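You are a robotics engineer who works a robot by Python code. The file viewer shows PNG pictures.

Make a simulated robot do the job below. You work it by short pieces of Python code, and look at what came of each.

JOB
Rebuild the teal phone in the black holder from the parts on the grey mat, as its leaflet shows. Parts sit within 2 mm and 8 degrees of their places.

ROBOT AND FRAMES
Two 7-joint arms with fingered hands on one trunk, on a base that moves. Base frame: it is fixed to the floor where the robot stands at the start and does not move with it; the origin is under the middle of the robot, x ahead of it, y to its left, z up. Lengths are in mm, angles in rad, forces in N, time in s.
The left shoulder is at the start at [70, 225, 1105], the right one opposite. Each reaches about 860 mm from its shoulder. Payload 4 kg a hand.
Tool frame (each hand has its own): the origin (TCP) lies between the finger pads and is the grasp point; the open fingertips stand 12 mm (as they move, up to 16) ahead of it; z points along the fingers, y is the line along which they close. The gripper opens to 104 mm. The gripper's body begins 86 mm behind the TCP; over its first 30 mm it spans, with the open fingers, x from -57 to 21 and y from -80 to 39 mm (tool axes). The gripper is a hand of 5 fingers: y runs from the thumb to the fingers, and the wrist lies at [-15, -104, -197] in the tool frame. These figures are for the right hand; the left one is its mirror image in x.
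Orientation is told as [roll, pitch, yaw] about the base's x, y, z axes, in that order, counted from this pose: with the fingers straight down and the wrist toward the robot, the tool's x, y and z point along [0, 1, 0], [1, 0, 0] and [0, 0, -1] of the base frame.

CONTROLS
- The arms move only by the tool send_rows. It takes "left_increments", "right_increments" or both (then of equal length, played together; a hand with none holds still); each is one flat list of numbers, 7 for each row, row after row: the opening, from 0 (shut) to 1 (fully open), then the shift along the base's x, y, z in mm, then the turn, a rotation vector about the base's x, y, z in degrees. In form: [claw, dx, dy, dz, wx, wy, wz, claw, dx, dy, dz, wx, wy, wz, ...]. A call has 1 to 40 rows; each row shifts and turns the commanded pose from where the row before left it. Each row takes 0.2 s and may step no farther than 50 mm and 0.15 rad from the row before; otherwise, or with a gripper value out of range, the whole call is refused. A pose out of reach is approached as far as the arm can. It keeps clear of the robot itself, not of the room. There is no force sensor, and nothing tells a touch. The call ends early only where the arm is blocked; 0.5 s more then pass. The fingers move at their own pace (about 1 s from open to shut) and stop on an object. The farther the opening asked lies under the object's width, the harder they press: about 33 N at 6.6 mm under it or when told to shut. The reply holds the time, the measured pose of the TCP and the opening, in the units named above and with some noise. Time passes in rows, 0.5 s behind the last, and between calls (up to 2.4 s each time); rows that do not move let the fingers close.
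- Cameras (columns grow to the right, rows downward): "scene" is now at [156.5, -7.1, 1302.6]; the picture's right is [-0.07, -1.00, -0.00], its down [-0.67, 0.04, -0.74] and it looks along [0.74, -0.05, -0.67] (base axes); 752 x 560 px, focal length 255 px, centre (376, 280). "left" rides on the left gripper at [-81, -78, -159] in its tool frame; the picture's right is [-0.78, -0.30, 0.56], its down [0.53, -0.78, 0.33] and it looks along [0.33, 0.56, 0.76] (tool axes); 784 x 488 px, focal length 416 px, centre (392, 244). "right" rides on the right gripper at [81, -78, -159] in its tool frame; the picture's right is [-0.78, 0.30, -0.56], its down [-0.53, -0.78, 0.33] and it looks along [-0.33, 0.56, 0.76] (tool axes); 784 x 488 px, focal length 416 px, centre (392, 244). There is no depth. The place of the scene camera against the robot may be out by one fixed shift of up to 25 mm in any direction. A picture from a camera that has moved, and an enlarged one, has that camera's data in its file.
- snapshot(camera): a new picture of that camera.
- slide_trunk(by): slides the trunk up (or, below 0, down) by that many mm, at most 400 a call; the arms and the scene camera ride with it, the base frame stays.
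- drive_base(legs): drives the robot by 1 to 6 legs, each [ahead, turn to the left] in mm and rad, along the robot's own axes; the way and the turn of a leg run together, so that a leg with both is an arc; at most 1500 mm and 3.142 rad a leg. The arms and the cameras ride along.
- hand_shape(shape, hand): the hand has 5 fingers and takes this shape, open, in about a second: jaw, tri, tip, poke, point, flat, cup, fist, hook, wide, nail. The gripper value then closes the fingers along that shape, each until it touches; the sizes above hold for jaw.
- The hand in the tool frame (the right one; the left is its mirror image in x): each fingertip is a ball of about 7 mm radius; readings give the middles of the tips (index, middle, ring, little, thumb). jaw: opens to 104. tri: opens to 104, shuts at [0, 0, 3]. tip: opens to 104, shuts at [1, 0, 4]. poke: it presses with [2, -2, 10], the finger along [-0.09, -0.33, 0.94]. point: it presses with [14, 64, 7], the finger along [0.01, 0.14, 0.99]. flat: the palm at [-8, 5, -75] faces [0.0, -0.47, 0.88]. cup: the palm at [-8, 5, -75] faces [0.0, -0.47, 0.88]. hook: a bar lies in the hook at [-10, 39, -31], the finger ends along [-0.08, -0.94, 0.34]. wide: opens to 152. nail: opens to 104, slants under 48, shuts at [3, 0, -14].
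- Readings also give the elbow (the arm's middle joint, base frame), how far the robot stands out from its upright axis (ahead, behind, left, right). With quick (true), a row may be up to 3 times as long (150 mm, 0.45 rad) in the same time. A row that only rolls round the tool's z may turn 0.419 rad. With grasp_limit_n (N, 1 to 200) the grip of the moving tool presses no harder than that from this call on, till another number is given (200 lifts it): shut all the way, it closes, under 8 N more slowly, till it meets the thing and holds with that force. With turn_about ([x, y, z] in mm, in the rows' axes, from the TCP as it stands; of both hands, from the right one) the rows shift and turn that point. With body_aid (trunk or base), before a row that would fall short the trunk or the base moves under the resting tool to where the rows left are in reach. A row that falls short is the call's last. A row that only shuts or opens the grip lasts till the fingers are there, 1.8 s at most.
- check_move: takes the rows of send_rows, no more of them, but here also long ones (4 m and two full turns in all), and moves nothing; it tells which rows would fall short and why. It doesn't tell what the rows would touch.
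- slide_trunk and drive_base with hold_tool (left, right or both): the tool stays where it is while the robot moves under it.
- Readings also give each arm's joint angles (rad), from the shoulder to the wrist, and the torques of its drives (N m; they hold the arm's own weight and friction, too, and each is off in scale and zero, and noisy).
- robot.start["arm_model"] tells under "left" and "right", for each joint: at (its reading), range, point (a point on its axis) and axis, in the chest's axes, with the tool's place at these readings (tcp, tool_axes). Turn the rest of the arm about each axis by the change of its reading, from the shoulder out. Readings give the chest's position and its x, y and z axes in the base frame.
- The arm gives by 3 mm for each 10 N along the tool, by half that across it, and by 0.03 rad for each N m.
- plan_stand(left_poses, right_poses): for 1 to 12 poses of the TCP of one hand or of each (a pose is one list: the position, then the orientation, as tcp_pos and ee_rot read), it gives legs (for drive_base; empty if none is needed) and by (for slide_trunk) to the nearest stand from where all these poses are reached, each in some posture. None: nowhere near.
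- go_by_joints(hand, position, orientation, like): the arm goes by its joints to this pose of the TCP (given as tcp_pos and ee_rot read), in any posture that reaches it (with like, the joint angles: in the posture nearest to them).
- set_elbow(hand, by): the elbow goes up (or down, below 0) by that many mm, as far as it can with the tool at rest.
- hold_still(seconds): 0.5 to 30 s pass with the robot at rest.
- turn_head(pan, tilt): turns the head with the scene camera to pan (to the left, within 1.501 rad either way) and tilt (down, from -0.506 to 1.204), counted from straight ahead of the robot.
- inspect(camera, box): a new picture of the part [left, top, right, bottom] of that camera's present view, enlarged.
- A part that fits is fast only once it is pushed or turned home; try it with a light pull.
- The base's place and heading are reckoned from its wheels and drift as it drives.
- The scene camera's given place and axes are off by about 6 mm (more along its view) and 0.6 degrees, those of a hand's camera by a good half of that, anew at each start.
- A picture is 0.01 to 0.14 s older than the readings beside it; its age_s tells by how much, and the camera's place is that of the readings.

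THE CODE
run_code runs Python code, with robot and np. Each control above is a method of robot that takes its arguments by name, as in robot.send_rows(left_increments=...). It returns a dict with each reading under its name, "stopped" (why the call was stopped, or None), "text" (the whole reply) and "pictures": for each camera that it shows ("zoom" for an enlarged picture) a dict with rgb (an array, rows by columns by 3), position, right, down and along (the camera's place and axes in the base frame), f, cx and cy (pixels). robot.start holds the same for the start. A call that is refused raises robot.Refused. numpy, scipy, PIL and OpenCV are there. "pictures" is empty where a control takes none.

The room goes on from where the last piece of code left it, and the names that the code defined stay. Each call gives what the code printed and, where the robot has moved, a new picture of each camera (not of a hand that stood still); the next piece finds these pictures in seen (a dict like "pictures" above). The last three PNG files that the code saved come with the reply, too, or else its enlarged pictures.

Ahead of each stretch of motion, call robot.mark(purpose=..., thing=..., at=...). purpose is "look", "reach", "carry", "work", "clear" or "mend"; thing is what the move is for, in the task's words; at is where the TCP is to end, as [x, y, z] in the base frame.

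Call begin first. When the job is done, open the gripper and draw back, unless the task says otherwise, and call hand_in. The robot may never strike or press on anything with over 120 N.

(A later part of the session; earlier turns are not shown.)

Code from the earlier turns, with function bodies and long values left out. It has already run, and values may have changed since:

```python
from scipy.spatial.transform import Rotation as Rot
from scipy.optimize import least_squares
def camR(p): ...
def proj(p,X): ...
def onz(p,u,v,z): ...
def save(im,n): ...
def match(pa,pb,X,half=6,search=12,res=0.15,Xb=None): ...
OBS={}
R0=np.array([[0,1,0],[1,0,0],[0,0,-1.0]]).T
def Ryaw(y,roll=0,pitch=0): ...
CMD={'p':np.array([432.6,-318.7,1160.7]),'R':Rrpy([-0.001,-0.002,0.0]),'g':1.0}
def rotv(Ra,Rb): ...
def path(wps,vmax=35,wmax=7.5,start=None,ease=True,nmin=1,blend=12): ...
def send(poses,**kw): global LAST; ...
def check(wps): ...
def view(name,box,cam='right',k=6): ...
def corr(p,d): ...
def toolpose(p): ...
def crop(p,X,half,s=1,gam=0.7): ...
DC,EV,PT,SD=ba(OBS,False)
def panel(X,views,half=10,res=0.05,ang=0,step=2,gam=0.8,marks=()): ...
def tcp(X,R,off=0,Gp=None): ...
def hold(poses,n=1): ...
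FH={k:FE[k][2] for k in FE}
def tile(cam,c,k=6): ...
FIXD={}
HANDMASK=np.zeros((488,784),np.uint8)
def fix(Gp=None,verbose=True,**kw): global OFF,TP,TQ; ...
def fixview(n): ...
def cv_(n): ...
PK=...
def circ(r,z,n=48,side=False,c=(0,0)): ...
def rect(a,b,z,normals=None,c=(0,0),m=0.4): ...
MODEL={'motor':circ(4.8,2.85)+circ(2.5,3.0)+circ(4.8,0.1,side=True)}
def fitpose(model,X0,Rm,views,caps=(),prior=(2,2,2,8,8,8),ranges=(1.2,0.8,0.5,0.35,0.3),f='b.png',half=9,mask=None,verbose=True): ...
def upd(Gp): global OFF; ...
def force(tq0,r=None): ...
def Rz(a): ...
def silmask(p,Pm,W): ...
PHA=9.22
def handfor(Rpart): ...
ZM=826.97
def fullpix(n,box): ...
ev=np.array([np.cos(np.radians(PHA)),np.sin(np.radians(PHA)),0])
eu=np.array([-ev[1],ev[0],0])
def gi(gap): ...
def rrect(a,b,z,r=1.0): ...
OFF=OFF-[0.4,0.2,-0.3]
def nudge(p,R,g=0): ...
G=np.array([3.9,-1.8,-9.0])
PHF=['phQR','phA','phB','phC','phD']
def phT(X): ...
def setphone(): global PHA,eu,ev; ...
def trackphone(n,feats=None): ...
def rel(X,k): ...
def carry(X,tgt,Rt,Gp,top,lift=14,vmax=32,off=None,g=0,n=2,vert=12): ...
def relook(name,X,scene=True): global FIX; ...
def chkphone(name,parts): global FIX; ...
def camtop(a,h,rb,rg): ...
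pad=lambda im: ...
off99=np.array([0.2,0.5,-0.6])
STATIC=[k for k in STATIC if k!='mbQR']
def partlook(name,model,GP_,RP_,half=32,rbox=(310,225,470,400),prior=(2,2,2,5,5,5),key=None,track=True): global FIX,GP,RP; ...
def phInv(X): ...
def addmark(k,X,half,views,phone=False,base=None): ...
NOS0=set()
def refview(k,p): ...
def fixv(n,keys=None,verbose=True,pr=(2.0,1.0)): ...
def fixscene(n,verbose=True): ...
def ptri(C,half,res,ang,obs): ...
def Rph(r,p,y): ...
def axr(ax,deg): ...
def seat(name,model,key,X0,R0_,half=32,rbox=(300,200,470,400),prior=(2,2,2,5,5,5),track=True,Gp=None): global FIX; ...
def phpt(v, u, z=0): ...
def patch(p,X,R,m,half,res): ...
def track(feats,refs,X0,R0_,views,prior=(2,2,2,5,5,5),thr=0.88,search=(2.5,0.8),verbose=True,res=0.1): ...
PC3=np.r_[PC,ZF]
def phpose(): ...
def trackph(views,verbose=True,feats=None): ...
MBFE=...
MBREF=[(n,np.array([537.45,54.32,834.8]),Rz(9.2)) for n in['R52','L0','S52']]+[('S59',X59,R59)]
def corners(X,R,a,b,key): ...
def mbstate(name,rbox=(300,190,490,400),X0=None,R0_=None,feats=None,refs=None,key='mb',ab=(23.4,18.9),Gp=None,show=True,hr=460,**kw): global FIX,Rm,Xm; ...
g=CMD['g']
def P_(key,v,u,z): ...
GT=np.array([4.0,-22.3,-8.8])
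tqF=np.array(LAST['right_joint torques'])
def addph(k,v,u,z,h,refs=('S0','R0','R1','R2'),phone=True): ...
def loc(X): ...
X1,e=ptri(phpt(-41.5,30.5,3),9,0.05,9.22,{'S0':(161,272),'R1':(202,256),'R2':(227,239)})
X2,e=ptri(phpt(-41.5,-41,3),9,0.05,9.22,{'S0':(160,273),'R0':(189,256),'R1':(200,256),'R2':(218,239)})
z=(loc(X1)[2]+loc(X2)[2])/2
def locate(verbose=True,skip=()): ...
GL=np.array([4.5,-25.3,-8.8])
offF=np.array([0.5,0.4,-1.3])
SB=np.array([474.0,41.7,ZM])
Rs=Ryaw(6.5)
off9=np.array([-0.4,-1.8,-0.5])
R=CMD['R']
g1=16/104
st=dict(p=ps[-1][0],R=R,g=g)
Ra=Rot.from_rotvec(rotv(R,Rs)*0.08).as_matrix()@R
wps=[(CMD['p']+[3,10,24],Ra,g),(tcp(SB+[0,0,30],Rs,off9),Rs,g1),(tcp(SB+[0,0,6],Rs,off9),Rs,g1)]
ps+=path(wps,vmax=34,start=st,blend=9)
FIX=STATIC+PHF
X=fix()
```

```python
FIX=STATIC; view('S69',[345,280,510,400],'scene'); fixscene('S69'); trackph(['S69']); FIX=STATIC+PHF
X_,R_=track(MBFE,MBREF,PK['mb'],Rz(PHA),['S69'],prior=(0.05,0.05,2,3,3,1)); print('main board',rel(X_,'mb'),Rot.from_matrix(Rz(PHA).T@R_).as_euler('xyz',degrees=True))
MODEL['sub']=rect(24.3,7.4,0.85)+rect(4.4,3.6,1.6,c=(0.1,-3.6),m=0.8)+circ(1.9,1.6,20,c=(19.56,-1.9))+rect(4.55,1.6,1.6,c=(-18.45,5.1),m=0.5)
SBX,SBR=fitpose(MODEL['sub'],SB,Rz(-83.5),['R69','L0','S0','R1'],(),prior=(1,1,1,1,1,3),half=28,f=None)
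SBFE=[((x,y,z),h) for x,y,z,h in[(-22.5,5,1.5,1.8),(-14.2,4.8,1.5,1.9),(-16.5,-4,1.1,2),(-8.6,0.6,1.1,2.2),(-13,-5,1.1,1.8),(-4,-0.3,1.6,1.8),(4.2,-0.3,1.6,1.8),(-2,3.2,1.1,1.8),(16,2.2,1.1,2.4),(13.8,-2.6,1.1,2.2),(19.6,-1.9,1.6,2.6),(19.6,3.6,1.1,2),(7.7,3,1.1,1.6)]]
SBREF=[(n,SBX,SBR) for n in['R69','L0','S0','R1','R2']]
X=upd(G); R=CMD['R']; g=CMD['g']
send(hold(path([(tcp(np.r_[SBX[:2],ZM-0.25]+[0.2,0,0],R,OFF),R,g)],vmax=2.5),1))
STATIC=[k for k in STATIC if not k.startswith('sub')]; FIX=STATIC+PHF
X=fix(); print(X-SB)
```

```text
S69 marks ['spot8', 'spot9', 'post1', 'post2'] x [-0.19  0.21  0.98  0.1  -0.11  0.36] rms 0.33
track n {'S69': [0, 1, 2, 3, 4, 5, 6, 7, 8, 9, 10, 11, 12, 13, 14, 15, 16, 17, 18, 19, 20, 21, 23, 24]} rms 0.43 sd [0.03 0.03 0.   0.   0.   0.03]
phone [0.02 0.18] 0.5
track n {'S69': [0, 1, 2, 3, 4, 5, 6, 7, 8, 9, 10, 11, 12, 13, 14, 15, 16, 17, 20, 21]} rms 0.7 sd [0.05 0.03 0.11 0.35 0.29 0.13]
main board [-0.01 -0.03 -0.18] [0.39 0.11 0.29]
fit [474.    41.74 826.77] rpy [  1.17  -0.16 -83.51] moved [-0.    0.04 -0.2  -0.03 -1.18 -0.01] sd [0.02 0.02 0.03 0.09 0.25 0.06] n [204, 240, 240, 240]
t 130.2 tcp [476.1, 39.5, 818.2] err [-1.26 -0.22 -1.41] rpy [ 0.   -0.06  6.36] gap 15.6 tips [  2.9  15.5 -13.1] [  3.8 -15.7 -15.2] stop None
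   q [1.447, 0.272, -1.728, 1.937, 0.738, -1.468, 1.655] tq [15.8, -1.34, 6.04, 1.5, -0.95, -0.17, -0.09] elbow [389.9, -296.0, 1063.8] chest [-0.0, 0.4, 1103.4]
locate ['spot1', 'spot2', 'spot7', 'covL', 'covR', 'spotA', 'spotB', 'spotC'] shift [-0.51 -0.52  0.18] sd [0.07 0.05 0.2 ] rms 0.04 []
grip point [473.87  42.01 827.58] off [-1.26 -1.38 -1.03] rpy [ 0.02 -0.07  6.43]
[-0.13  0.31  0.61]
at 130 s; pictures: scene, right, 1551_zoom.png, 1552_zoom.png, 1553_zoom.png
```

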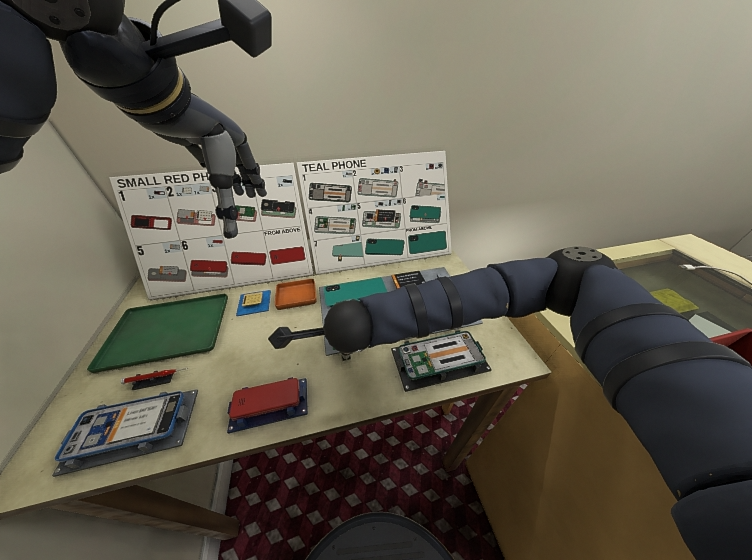

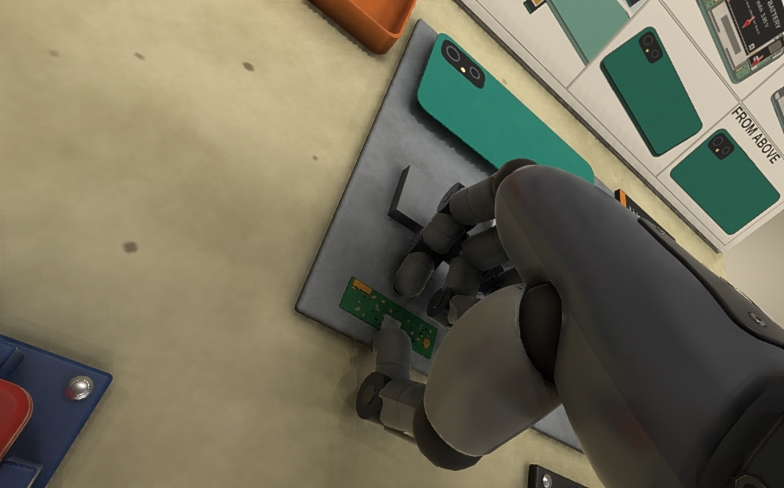

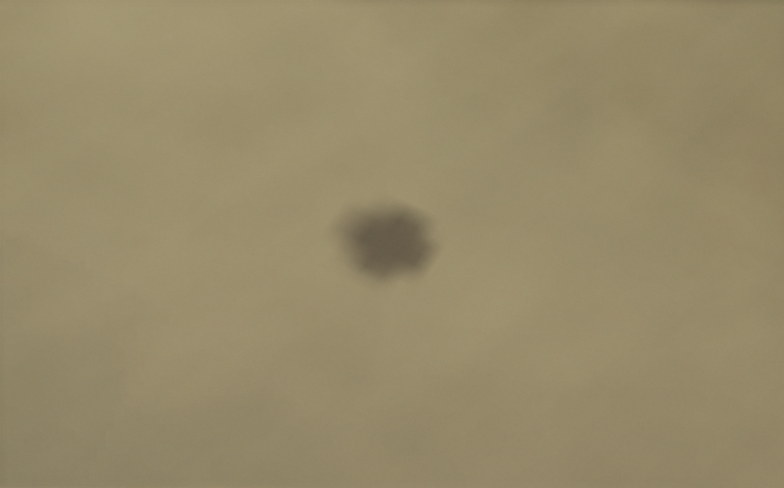

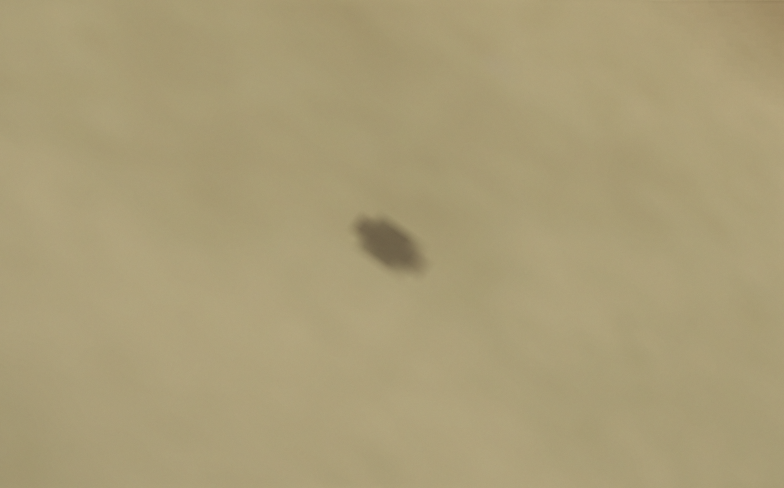

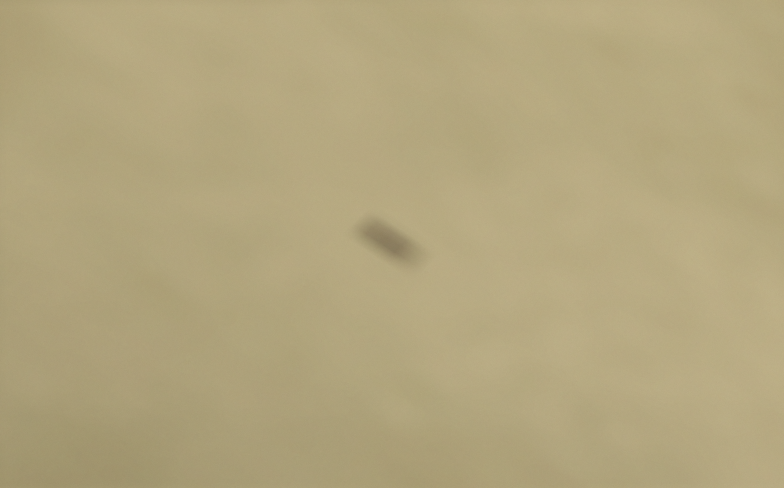

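```python
p=CMD['p']+[0,0,-0.9]
send([(p,R,g),(p,R,0),(p,R,0)],grasp_limit_n=5)
X=fix(); print(X-SB); view('R70',[310,225,470,400]); fixview('R70')
Xm,Rm=track(SBFE,SBREF,SBX,SBR,['R70'],prior=(2,2,0.5,8,8,8)); print(Xm-SBX,Rot.from_matrix(SBR.T@Rm).as_euler('xyz',degrees=True),'in tool',TQ.T@(Xm-TP))
save(crop(cv_('R70'),SB,450,1,0.7)[0],'a.png')
```

```text
t 131.7 tcp [476.7, 38.5, 817.4] err [-0.66 -1.22 -1.31] rpy [ 0.   -0.06  6.36] gap 11.0 tips [  3.8  12.2 -13.9] [  3.2 -14.  -14.6] stop None
   q [1.445, 0.272, -1.728, 1.936, 0.735, -1.468, 1.656] tq [15.35, -0.66, 6.08, 2.17, -0.61, -0.09, -0.1] elbow [388.5, -293.6, 1056.5] chest [-0.1, 0.3, 1103.4]
locate ['spot1', 'spot2', 'spot7', 'covL', 'covR', 'spotA', 'spotB', 'spotC'] shift [-0.62  0.31  0.24] sd [0.07 0.05 0.21] rms 0.05 []
grip point [474.06  41.93 826.93] off [-1.07 -1.46 -0.79] rpy [ 0.02 -0.08  6.41]
[ 0.06  0.23 -0.04]
track n {'R70': [0, 1, 2, 3, 4, 5, 7, 8, 10, 11, 12]} rms 0.13 sd [0.23 0.18 0.39 0.32 0.68 0.16]
[ 0.64  0.34 -0.  ] [ 0.53 -0.14  2.11] in tool [ 3.98 -1.2  -8.84]
at 132 s; pictures: scene, right, a.png
```

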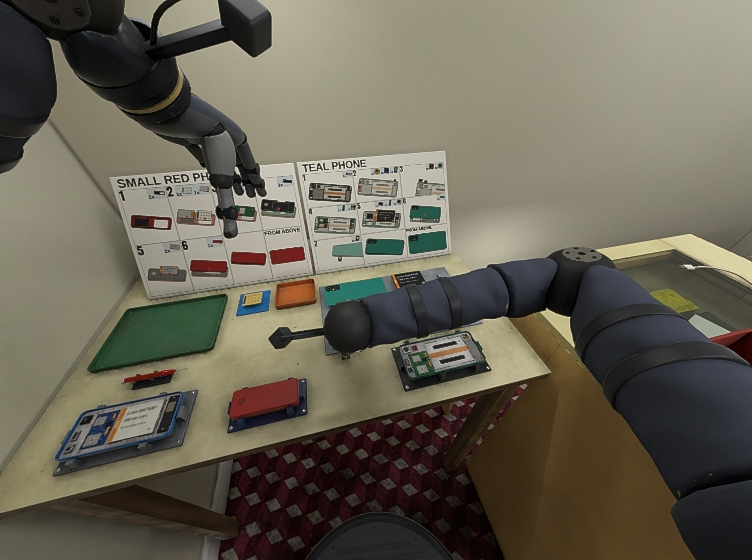

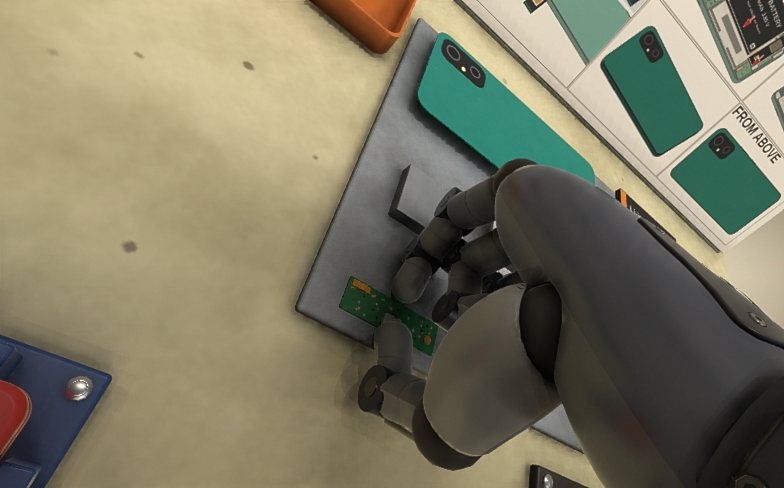

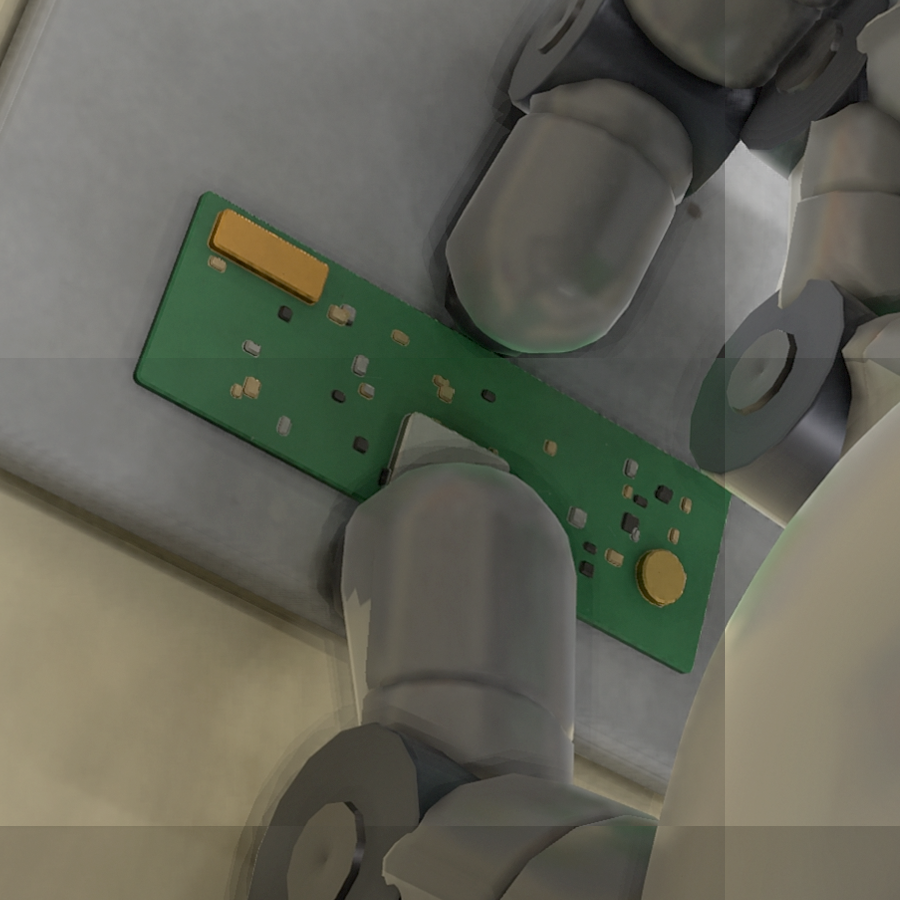

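```python
GP=TQ.T@(Xm-TP); RP=TQ.T@Rm; R=CMD['R']
robot.mark(purpose="carry", thing="sub-board", at=[float(x) for x in tcp(PK['sub']+[0,0,5.5],Ryaw(96),off99,GP)])
send(path([(CMD['p']+[0,0,11],R,0)],vmax=6))
X=fix(GP); view('R71',[310,225,470,400]); fixview('R71')
Xm,Rm=track(SBFE,SBREF,X,TQ@RP,['R71'],prior=(1,1,0.7,8,8,8)); print(Xm,Rot.from_matrix(SBR.T@Rm).as_euler('xyz',degrees=True),'in tool',TQ.T@(Xm-TP))
save(crop(cv_('R71'),X,450,1,0.7)[0],'a.png')
```

```text
t 132.6 tcp [477.1, 38.6, 828.8] err [-0.26 -1.12 -0.91] rpy [ 0.   -0.06  6.36] gap 10.8 tips [  3.8  12.2 -13.9] [  3.2 -14.  -14.6] stop None
   q [1.459, 0.274, -1.709, 1.944, 0.757, -1.482, 1.646] tq [16.42, -0.2, 6.31, 1.66, -0.83, -0.24, -0.16] elbow [391.4, -294.1, 1064.5] chest [-0.0, 0.4, 1103.4]
locate ['spot1', 'spot2', 'spot7', 'covL', 'covR', 'spotA', 'spotB', 'spotC'] shift [-0.33  0.14 -0.15] sd [0.06 0.05 0.21] rms 0.02 []
grip point [474.79  42.15 837.14] off [-0.92 -1.38 -1.41] rpy [ 0.03 -0.13  6.39]
track n {'R71': [0, 1, 2, 3, 4, 5, 7, 8, 10, 11, 12]} rms 0.21 sd [0.26 0.21 0.45 0.35 0.68 0.17]
[474.68  42.11 837.08] [0.12 0.12 2.43] in tool [ 3.95 -1.32 -8.78]
at 133 s; pictures: scene, right, a.png
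```

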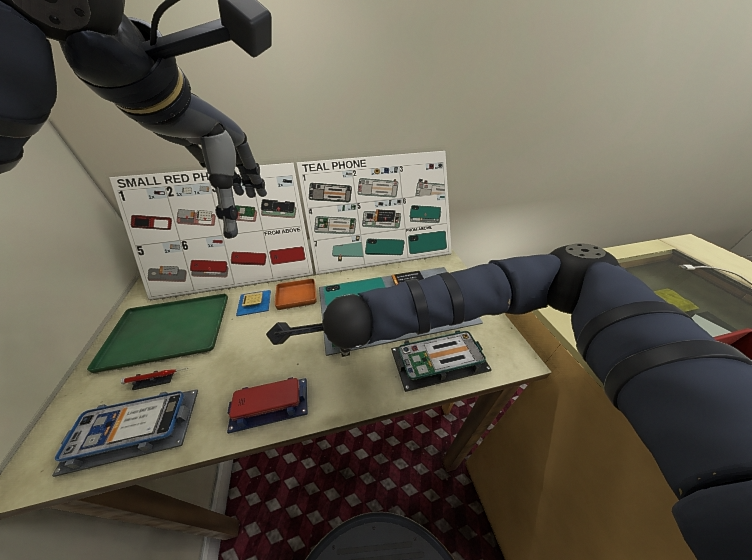

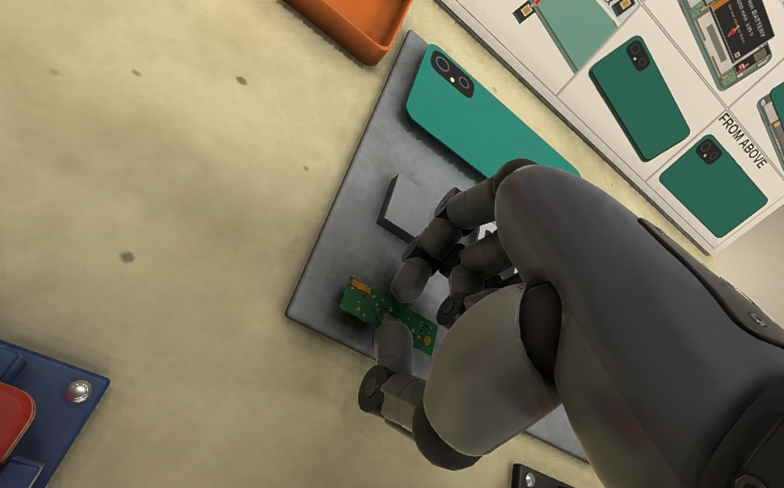

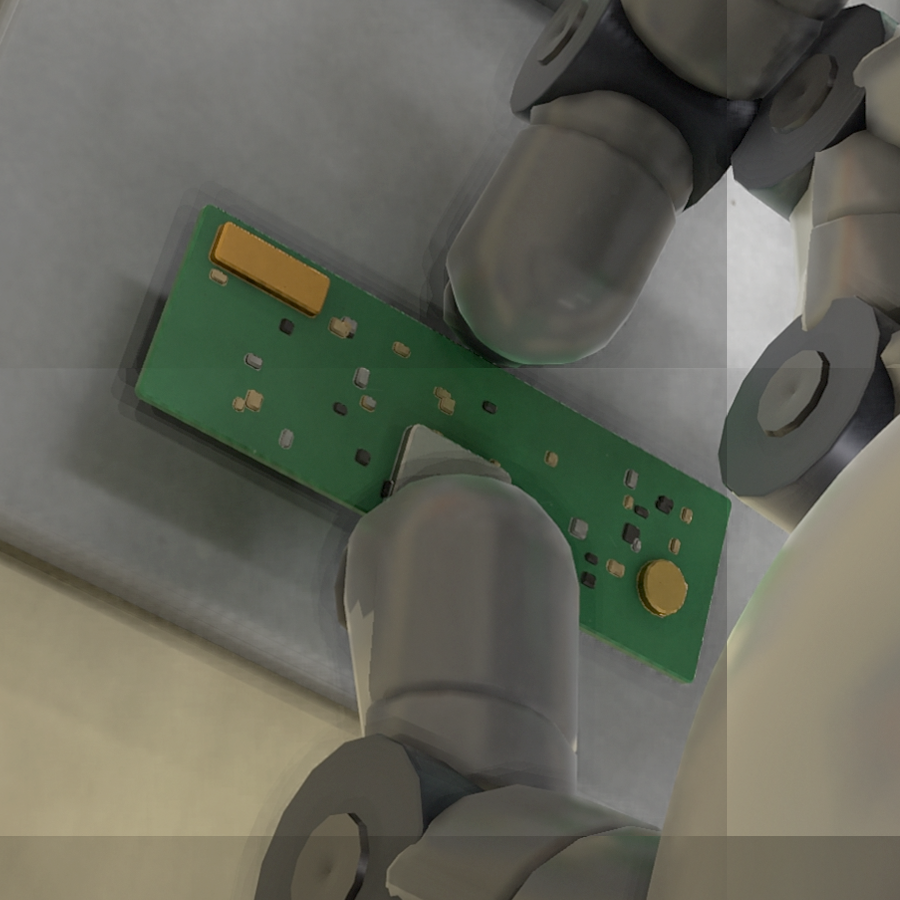

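```python
GP=TQ.T@(Xm-TP); RP=TQ.T@Rm; X=upd(GP); Rt=handfor(Rph(0,0,-1.5)); print(np.degrees(Rot.from_matrix(Rt@R0.T).as_euler('xyz')))
Rt=Ryaw(np.degrees(Rot.from_matrix(Rt@R0.T).as_euler('xyz'))[2])
tgt=P_('sub',0.2,0.5,11)
print(check([(tcp(tgt,Rt,off99,GP),Rt,0)]))
carry(X,tgt,Rt,GP,top=870,lift=8,vmax=28,off=np.array([0.3,0.2,-1.1]),vert=5)
def held(name,feats,refs,key,ab,rbox=(310,225,470,400),hr=400,**kw):
    global GP,RP,FIX,Xm,Rm
    FIX=STATIC; view('S'+name,[345,280,510,400],'scene'); fixscene('S'+name,False); trackph(['S'+name],False)
    FIX=STATIC+PHF; X=fix(GP); view('R'+name,list(rbox)); fixview('R'+name)
    Xm,Rm=track(feats,refs,X,TQ@RP,['R'+name,'S'+name],**kw); GP=TQ.T@(Xm-TP); RP=TQ.T@Rm
    print('in tool',GP,'rel',rel(Xm,key),'rpy',Rot.from_matrix(Rz(PHA).T@Rm).as_euler('xyz',degrees=True)); print('NL NR FR FL\n',corners(Xm,Rm,*ab,key))
    a=crop(cv_('R'+name),Xm,hr,1.0,0.65)[0]; b=crop(cv_('S'+name),Xm,int(hr/3.3),3.3,0.65)[0]
    h=max(a.shape[0],b.shape[0]); pad=lambda im:np.pad(im,((0,h-im.shape[0]),(0,0),(0,0))); save(np.hstack([pad(a),pad(b)]),'a.png')
held('72',SBFE,SBREF,'sub',(24.3,7.4))
```

```text
[ 0.04  1.28 95.8 ]
every row is in reach
right fingertips at the last pose, as now bent (base frame): [[429.0, -212.0, 861.0], [444.0, -226.0, 904.0], [460.0, -227.0, 911.0], [472.0, -227.0, 916.0], [433.0, -238.0, 862.0]]
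t 136.9 tcp [435.5, -223.9, 847.4] err [ 1.31 -1.48 -1.26] rpy [ 0.06 -0.17 95.8 ] gap 10.7 tips [  3.8  12.2 -13.9] [  3.2 -14.  -14.6] stop None
   q [1.508, 1.157, -1.684, 1.892, 2.077, -1.07, -1.124] tq [12.87, -0.27, 6.6, 1.86, 0.4, 0.18, -0.07] elbow [220.5, -517.6, 1097.5] chest [-0.1, -0.2, 1105.1]
phone [-0.03  0.26] 0.55
locate ['spot5', 'spot7', 'spot8', 'spot9', 'shQR', 'covL', 'covR', 'spotA', 'spotB', 'spotC', 'spotD', 'scrNL', 'post1', 'phQR', 'phB', 'phC', 'phD', 'phNL', 'phFL', 'phE', 'phRb'] shift [-0.19  0.94  0.18] sd [0.05 0.05 0.09] rms 0.12 [('scrNL', [0.21, -0.28]), ('phRb', [0.54, 0.24])]
grip point [ 430.92 -224.1   855.5 ] off [ 0.52  0.03 -1.94] rpy [ 0.02 -0.23 95.81]
track n {'R72': [0, 1, 2, 3, 4, 5, 7, 8, 10, 11, 12], 'S72': [0, 1, 2, 3, 4, 5, 6]} rms 0.94 sd [0.04 0.04 0.07 0.61 0.2  0.11]
in tool [ 3.96 -1.54 -8.74] rel [ 0.36  0.   10.12] rpy [ 1.03 -0.43 -1.2 ]
NL NR FR FL
 [[-23.78   7.91  10.07]
 [-24.09  -6.89   9.81]
 [ 24.5   -7.9   10.17]
 [ 24.81   6.89  10.44]]
at 137 s; pictures: scene, right, a.png
```

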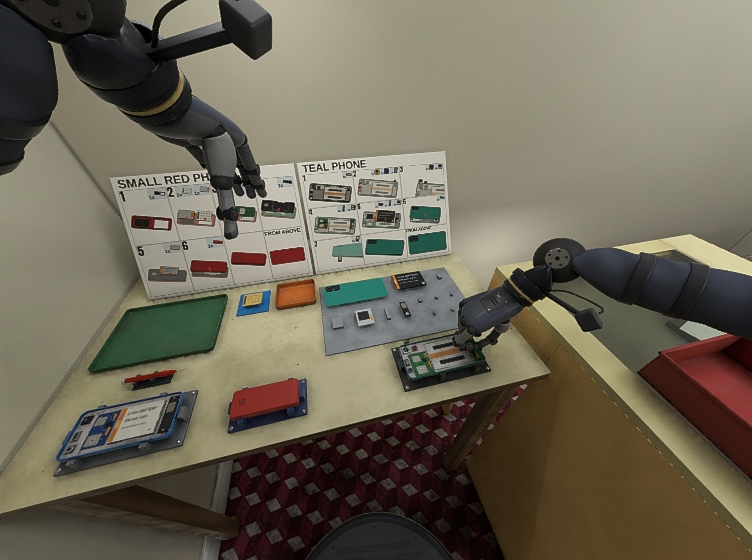

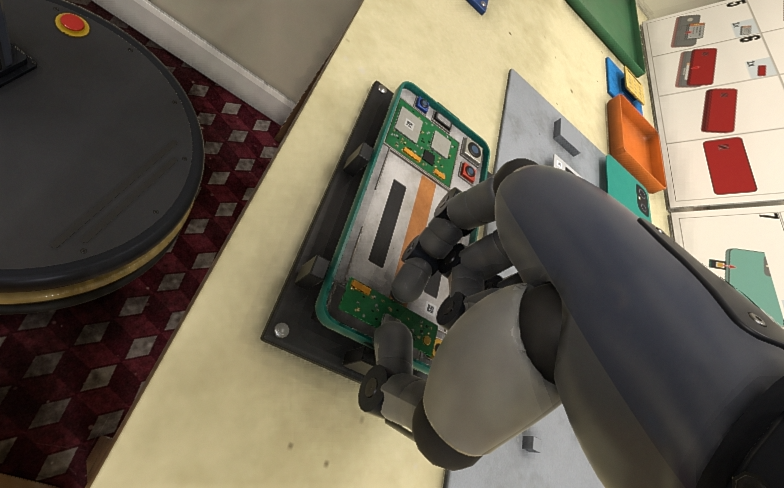

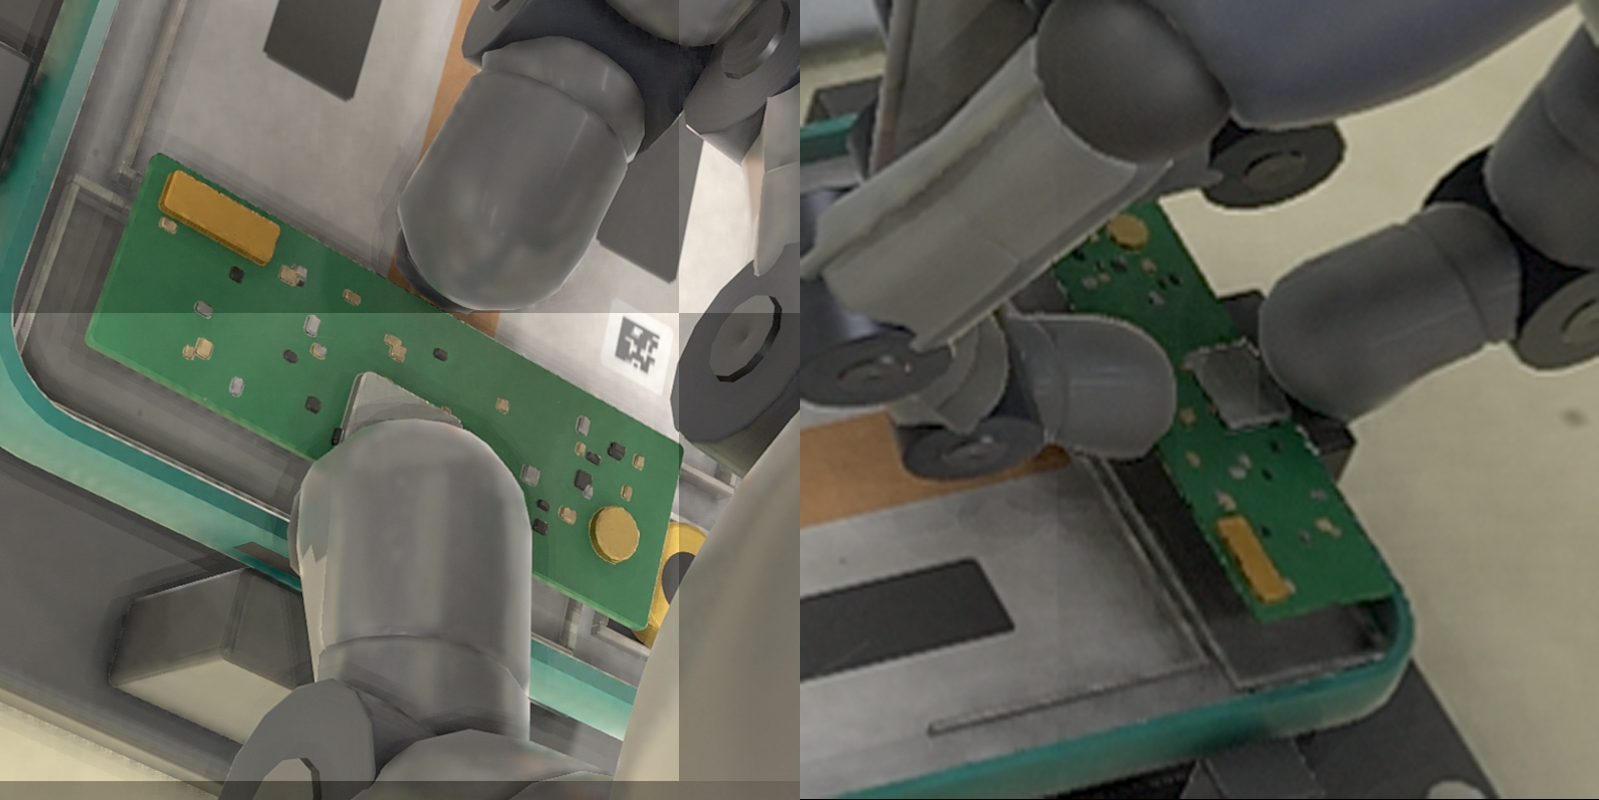

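```python
X=upd(GP); Rt=handfor(Rph(-2,0,-1.5)); tg=P_('sub',0.1,0.5,5.2)
send(hold(path([(tcp(tg+[0,0,2],Rt,OFF,GP),Rt,0),(tcp(tg,Rt,OFF,GP),Rt,0)],vmax=3,wmax=1.5,blend=1),1),grasp_limit_n=2.5)
held('73',SBFE,SBREF,'sub',(24.3,7.4))
```

```text
t 138.1 tcp [435.4, -222.7, 842.1] err [ 1.54 -0.24 -1.55] rpy [ 0.06  2.92 95.4 ] gap 10.2 tips [  3.3  12.1 -14.5] [  3.2 -14.  -14.6] stop None
   q [1.522, 1.136, -1.698, 1.908, 2.009, -1.073, -1.054] tq [12.08, 0.2, 6.31, 1.03, 0.38, 0.27, -0.18] elbow [226.0, -516.0, 1096.5] chest [-0.2, -0.2, 1105.1]
phone [0.   0.26] 0.56
locate ['spot8', 'spot9', 'scrNL', 'post1', 'phC', 'phD', 'phNL', 'phFL', 'phE', 'phRb'] shift [0.15 0.33 1.14] sd [0.07 0.07 0.13] rms 0.13 [('scrNL', [0.14, -0.31])]
grip point [ 431.34 -223.59  851.12] off [ 1.27  0.31 -1.36] rpy [ 0.2   3.   95.28]
track n {'R73': [0, 1, 2, 3, 4, 5, 7, 8, 10, 11, 12], 'S73': [0, 1, 2, 3, 4, 5, 6]} rms 0.95 sd [0.04 0.04 0.07 0.61 0.18 0.1 ]
in tool [ 3.73 -1.84 -8.54] rel [1.04 0.32 5.6 ] rpy [-1.75 -0.64 -2.41]
NL NR FR FL
 [[-22.93   8.73   5.1 ]
 [-23.55  -6.05   5.55]
 [ 25.    -8.09   6.1 ]
 [ 25.63   6.69   5.65]]
at 138 s; pictures: scene, right, a.png
```

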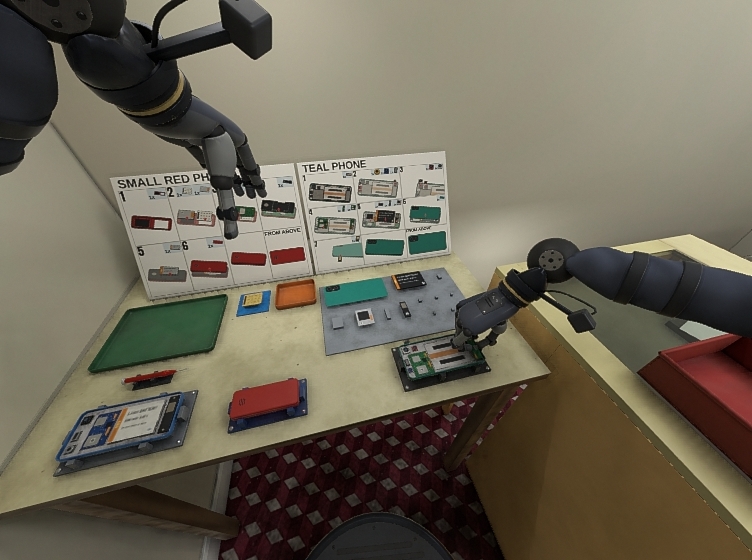

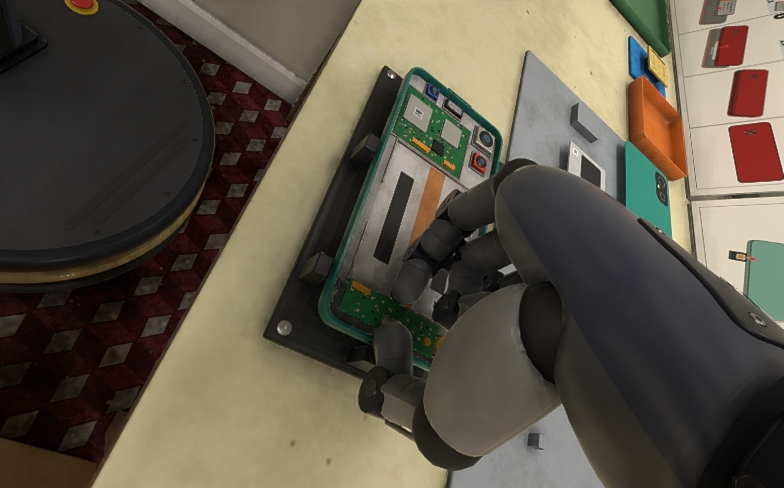

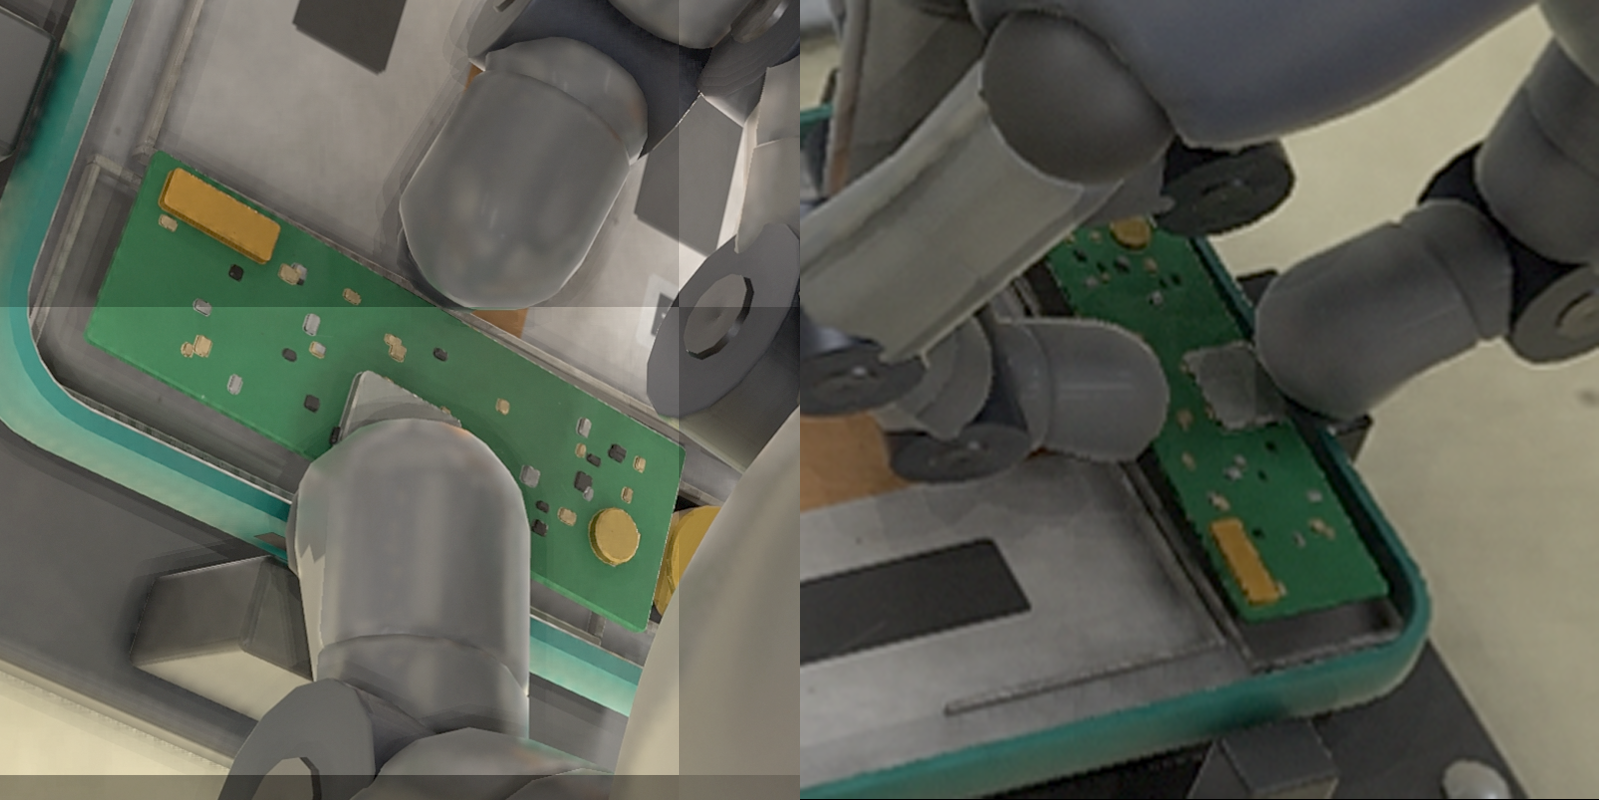

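```python
X=upd(GP); Rt=Rz(0.9)@CMD['R']; tg=X-0.85*ev+0.1*eu+[0,0,-0.2]
send([(tcp(tg,Rt,OFF,GP),Rt,0)]*2)
held('74',SBFE,SBREF,'sub',(24.3,7.4))
```

```text
t 138.6 tcp [434.0, -223.6, 842.1] err [ 1.02 -1.15 -1.35] rpy [ 0.06  3.04 96.26] gap 10.2 tips [  3.3  12.1 -14.5] [  3.2 -14.  -14.6] stop None
   q [1.52, 1.134, -1.696, 1.904, 2.014, -1.08, -1.072] tq [12.3, -0.38, 6.46, 1.16, 0.5, 0.05, -0.2] elbow [226.5, -514.6, 1095.8] chest [-0.1, -0.2, 1105.1]
phone [0.01 0.25] 0.55
locate ['spot5', 'spot7', 'spot8', 'spot9', 'shQR', 'covL', 'covR', 'spotA', 'spotB', 'spotC', 'spotD', 'scrNL', 'post1', 'phC', 'phD', 'phNL', 'phFL', 'phE', 'phRb'] shift [-0.41  0.89  0.74] sd [0.05 0.06 0.09] rms 0.14 [('scrNL', [0.31, -0.39]), ('phRb', [0.54, 0.25])]
grip point [ 431.05 -223.96  850.56] off [ 1.58  0.28 -1.53] rpy [ 0.07  2.99 96.3 ]
track n {'R74': [0, 1, 2, 3, 4, 5, 7, 8, 10, 11, 12], 'S74': [0, 1, 2, 3, 4, 5, 6]} rms 1.17 sd [0.03 0.04 0.07 0.6  0.19 0.1 ]
in tool [ 3.75 -1.86 -8.58] rel [0.48 0.34 5.27] rpy [-1.91 -0.69 -1.34]
NL NR FR FL
 [[-23.64   8.3    4.73]
 [-23.99  -6.49   5.22]
 [ 24.59  -7.62   5.81]
 [ 24.95   7.17   5.31]]
at 139 s; pictures: scene, a.png
```

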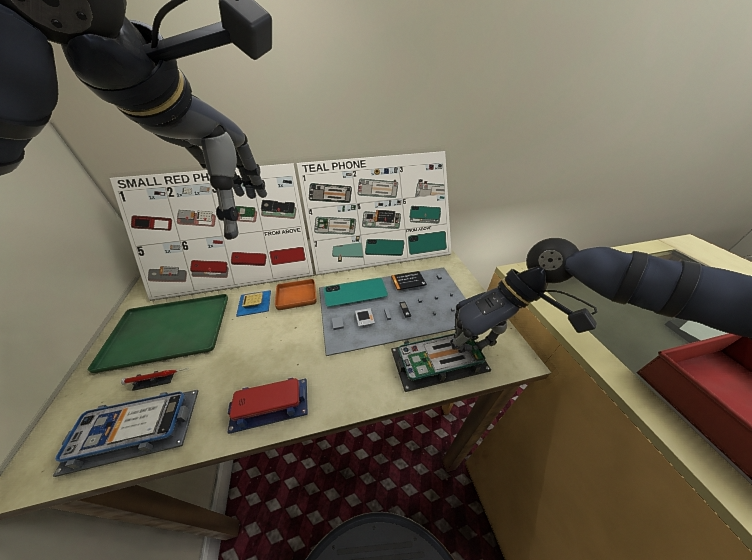

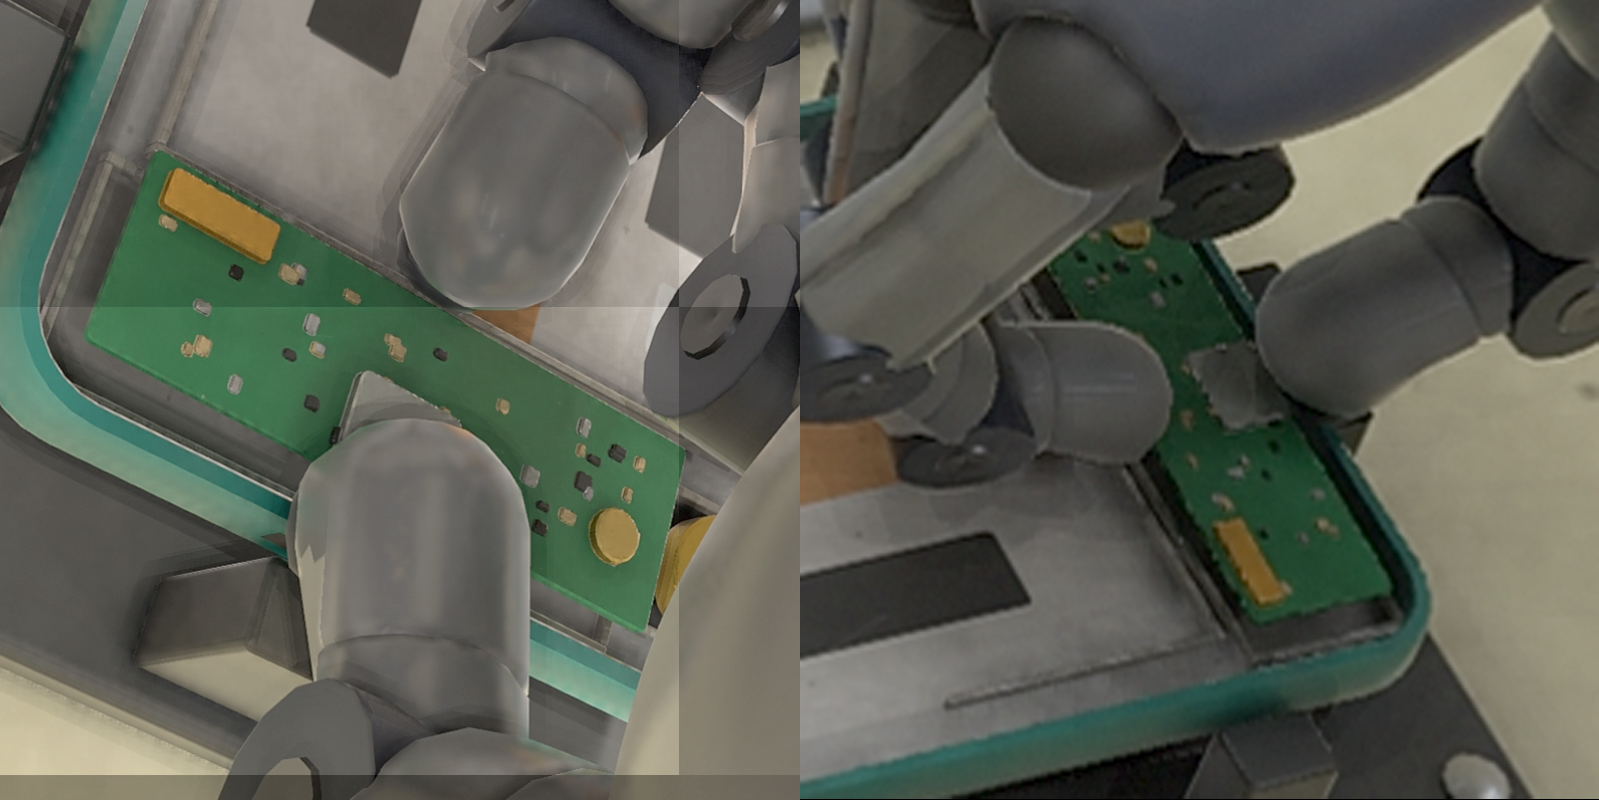

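```python
send([(CMD['p'],CMD['R'],17/104)]*2); GI=gi(17)
mbstate('75',rbox=(310,225,470,400),X0=P_('sub',0,0,1.2),R0_=Rz(PHA),feats=SBFE,refs=SBREF,key='sub',ab=(24.3,7.4),hr=400)
```

```text
t 139.9 tcp [434.0, -223.6, 842.1] err [ 1.02 -1.15 -1.35] rpy [ 0.11  3.04 96.26] gap 16.6 tips [  2.9  16.  -13.3] [  2.6 -17.1 -14.9] stop None
   q [1.52, 1.133, -1.696, 1.904, 2.014, -1.08, -1.072] tq [12.72, 0.22, 6.53, 1.36, 0.44, 0.15, -0.11] elbow [226.5, -514.6, 1095.8] chest [-0.1, -0.2, 1105.1]
phone [-0.    0.26] 0.55
locate ['spot5', 'spot7', 'spot9', 'shQR', 'covL', 'covR', 'spotA', 'spotB', 'spotC', 'spotD', 'scrNL', 'post1', 'phC', 'phD', 'phNL', 'phFL', 'phE', 'phRb'] shift [-0.4   0.85  0.79] sd [0.06 0.06 0.09] rms 0.14 [('scrNL', [0.29, -0.38]), ('phRb', [0.52, 0.23])]
grip point [ 428.9  -207.74  850.16] off [ 1.62  0.3  -1.53] rpy [ 0.12  3.   96.31]
hand point [ 1.14 16.69  4.82]
track n {'R75': [0, 1, 2, 3, 4, 5, 6, 7, 8, 9, 10, 11, 12], 'S75': [0, 1, 3, 5, 6, 7]} rms 0.75 sd [0.04 0.04 0.08 0.71 0.2  0.11]
rel [-0.06 -0.   -0.09] rpy [ 0.88  0.03 -0.09]
NL NR FR FL
 [[-24.35   7.43   0.04]
 [-24.37  -7.36  -0.19]
 [ 24.23  -7.44  -0.22]
 [ 24.25   7.36   0.01]]
at 140 s; pictures: scene, right, a.png
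```

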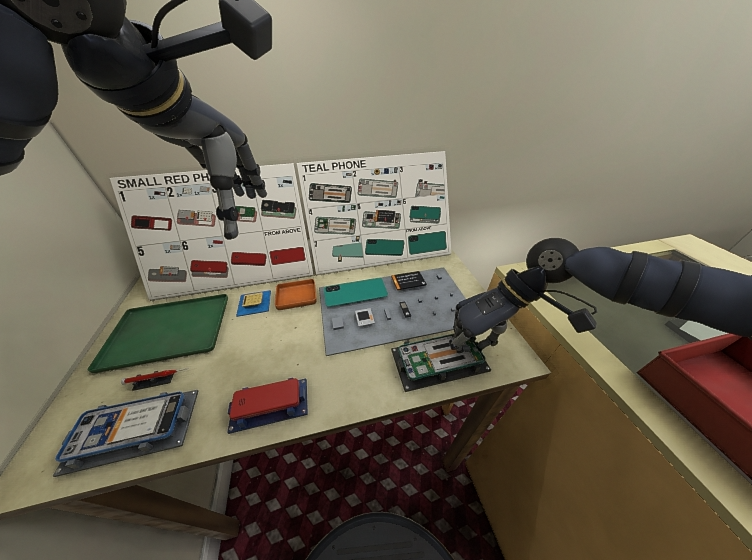

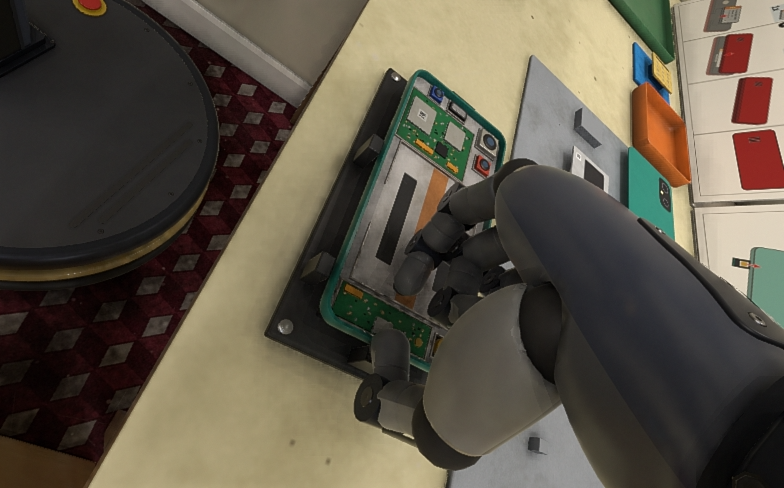

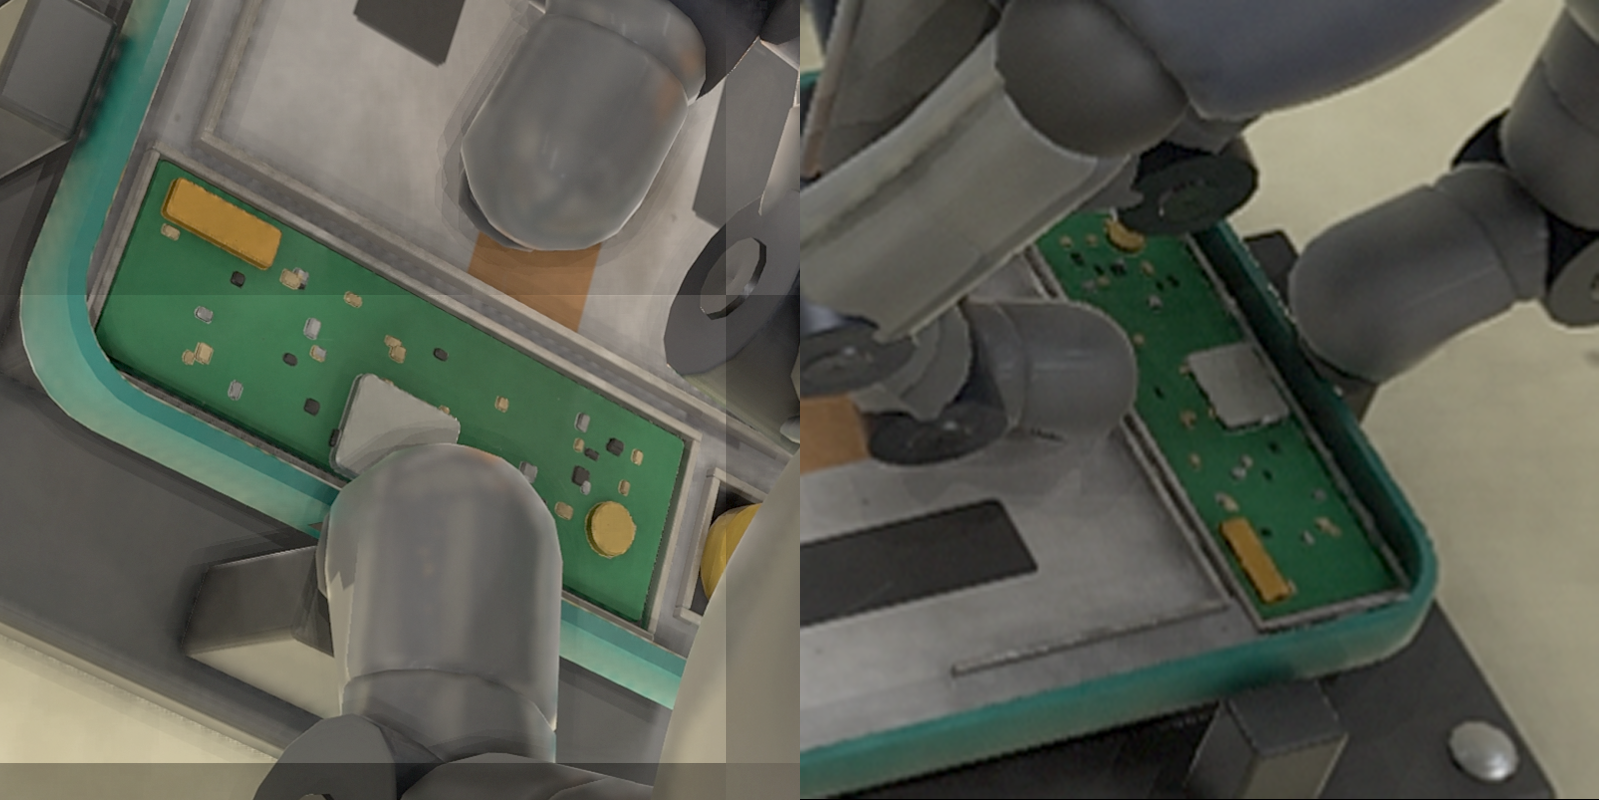

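```python
view('R75b',[390,70,520,200]); fixview('R75b')
rows=[]
for k,z,h,mk in[('silver',3.3,10,(6.8,6.8)),('red',3.3,10,(4.8,4.8)),('ear',2.5,10,(6.5,3.5)),('blue',3.3,10,(4,4))]:
    rows.append(np.hstack([panel(PK[k]+[0,0,z],[n],half=h,res=0.055,ang=PHA,marks=[mk]) for n in['R51','R68','R75b','S69']]))
save(np.vstack(rows),'a.png'); print({k:len(v) for k,v in MODEL.items()})
```

```text
{'motor': 144, 'blue': 152, 'red': 184, 'silver': 232, 'ear': 176, 'mb': 404, 'sub': 240}
at 140 s; pictures: a.png
```

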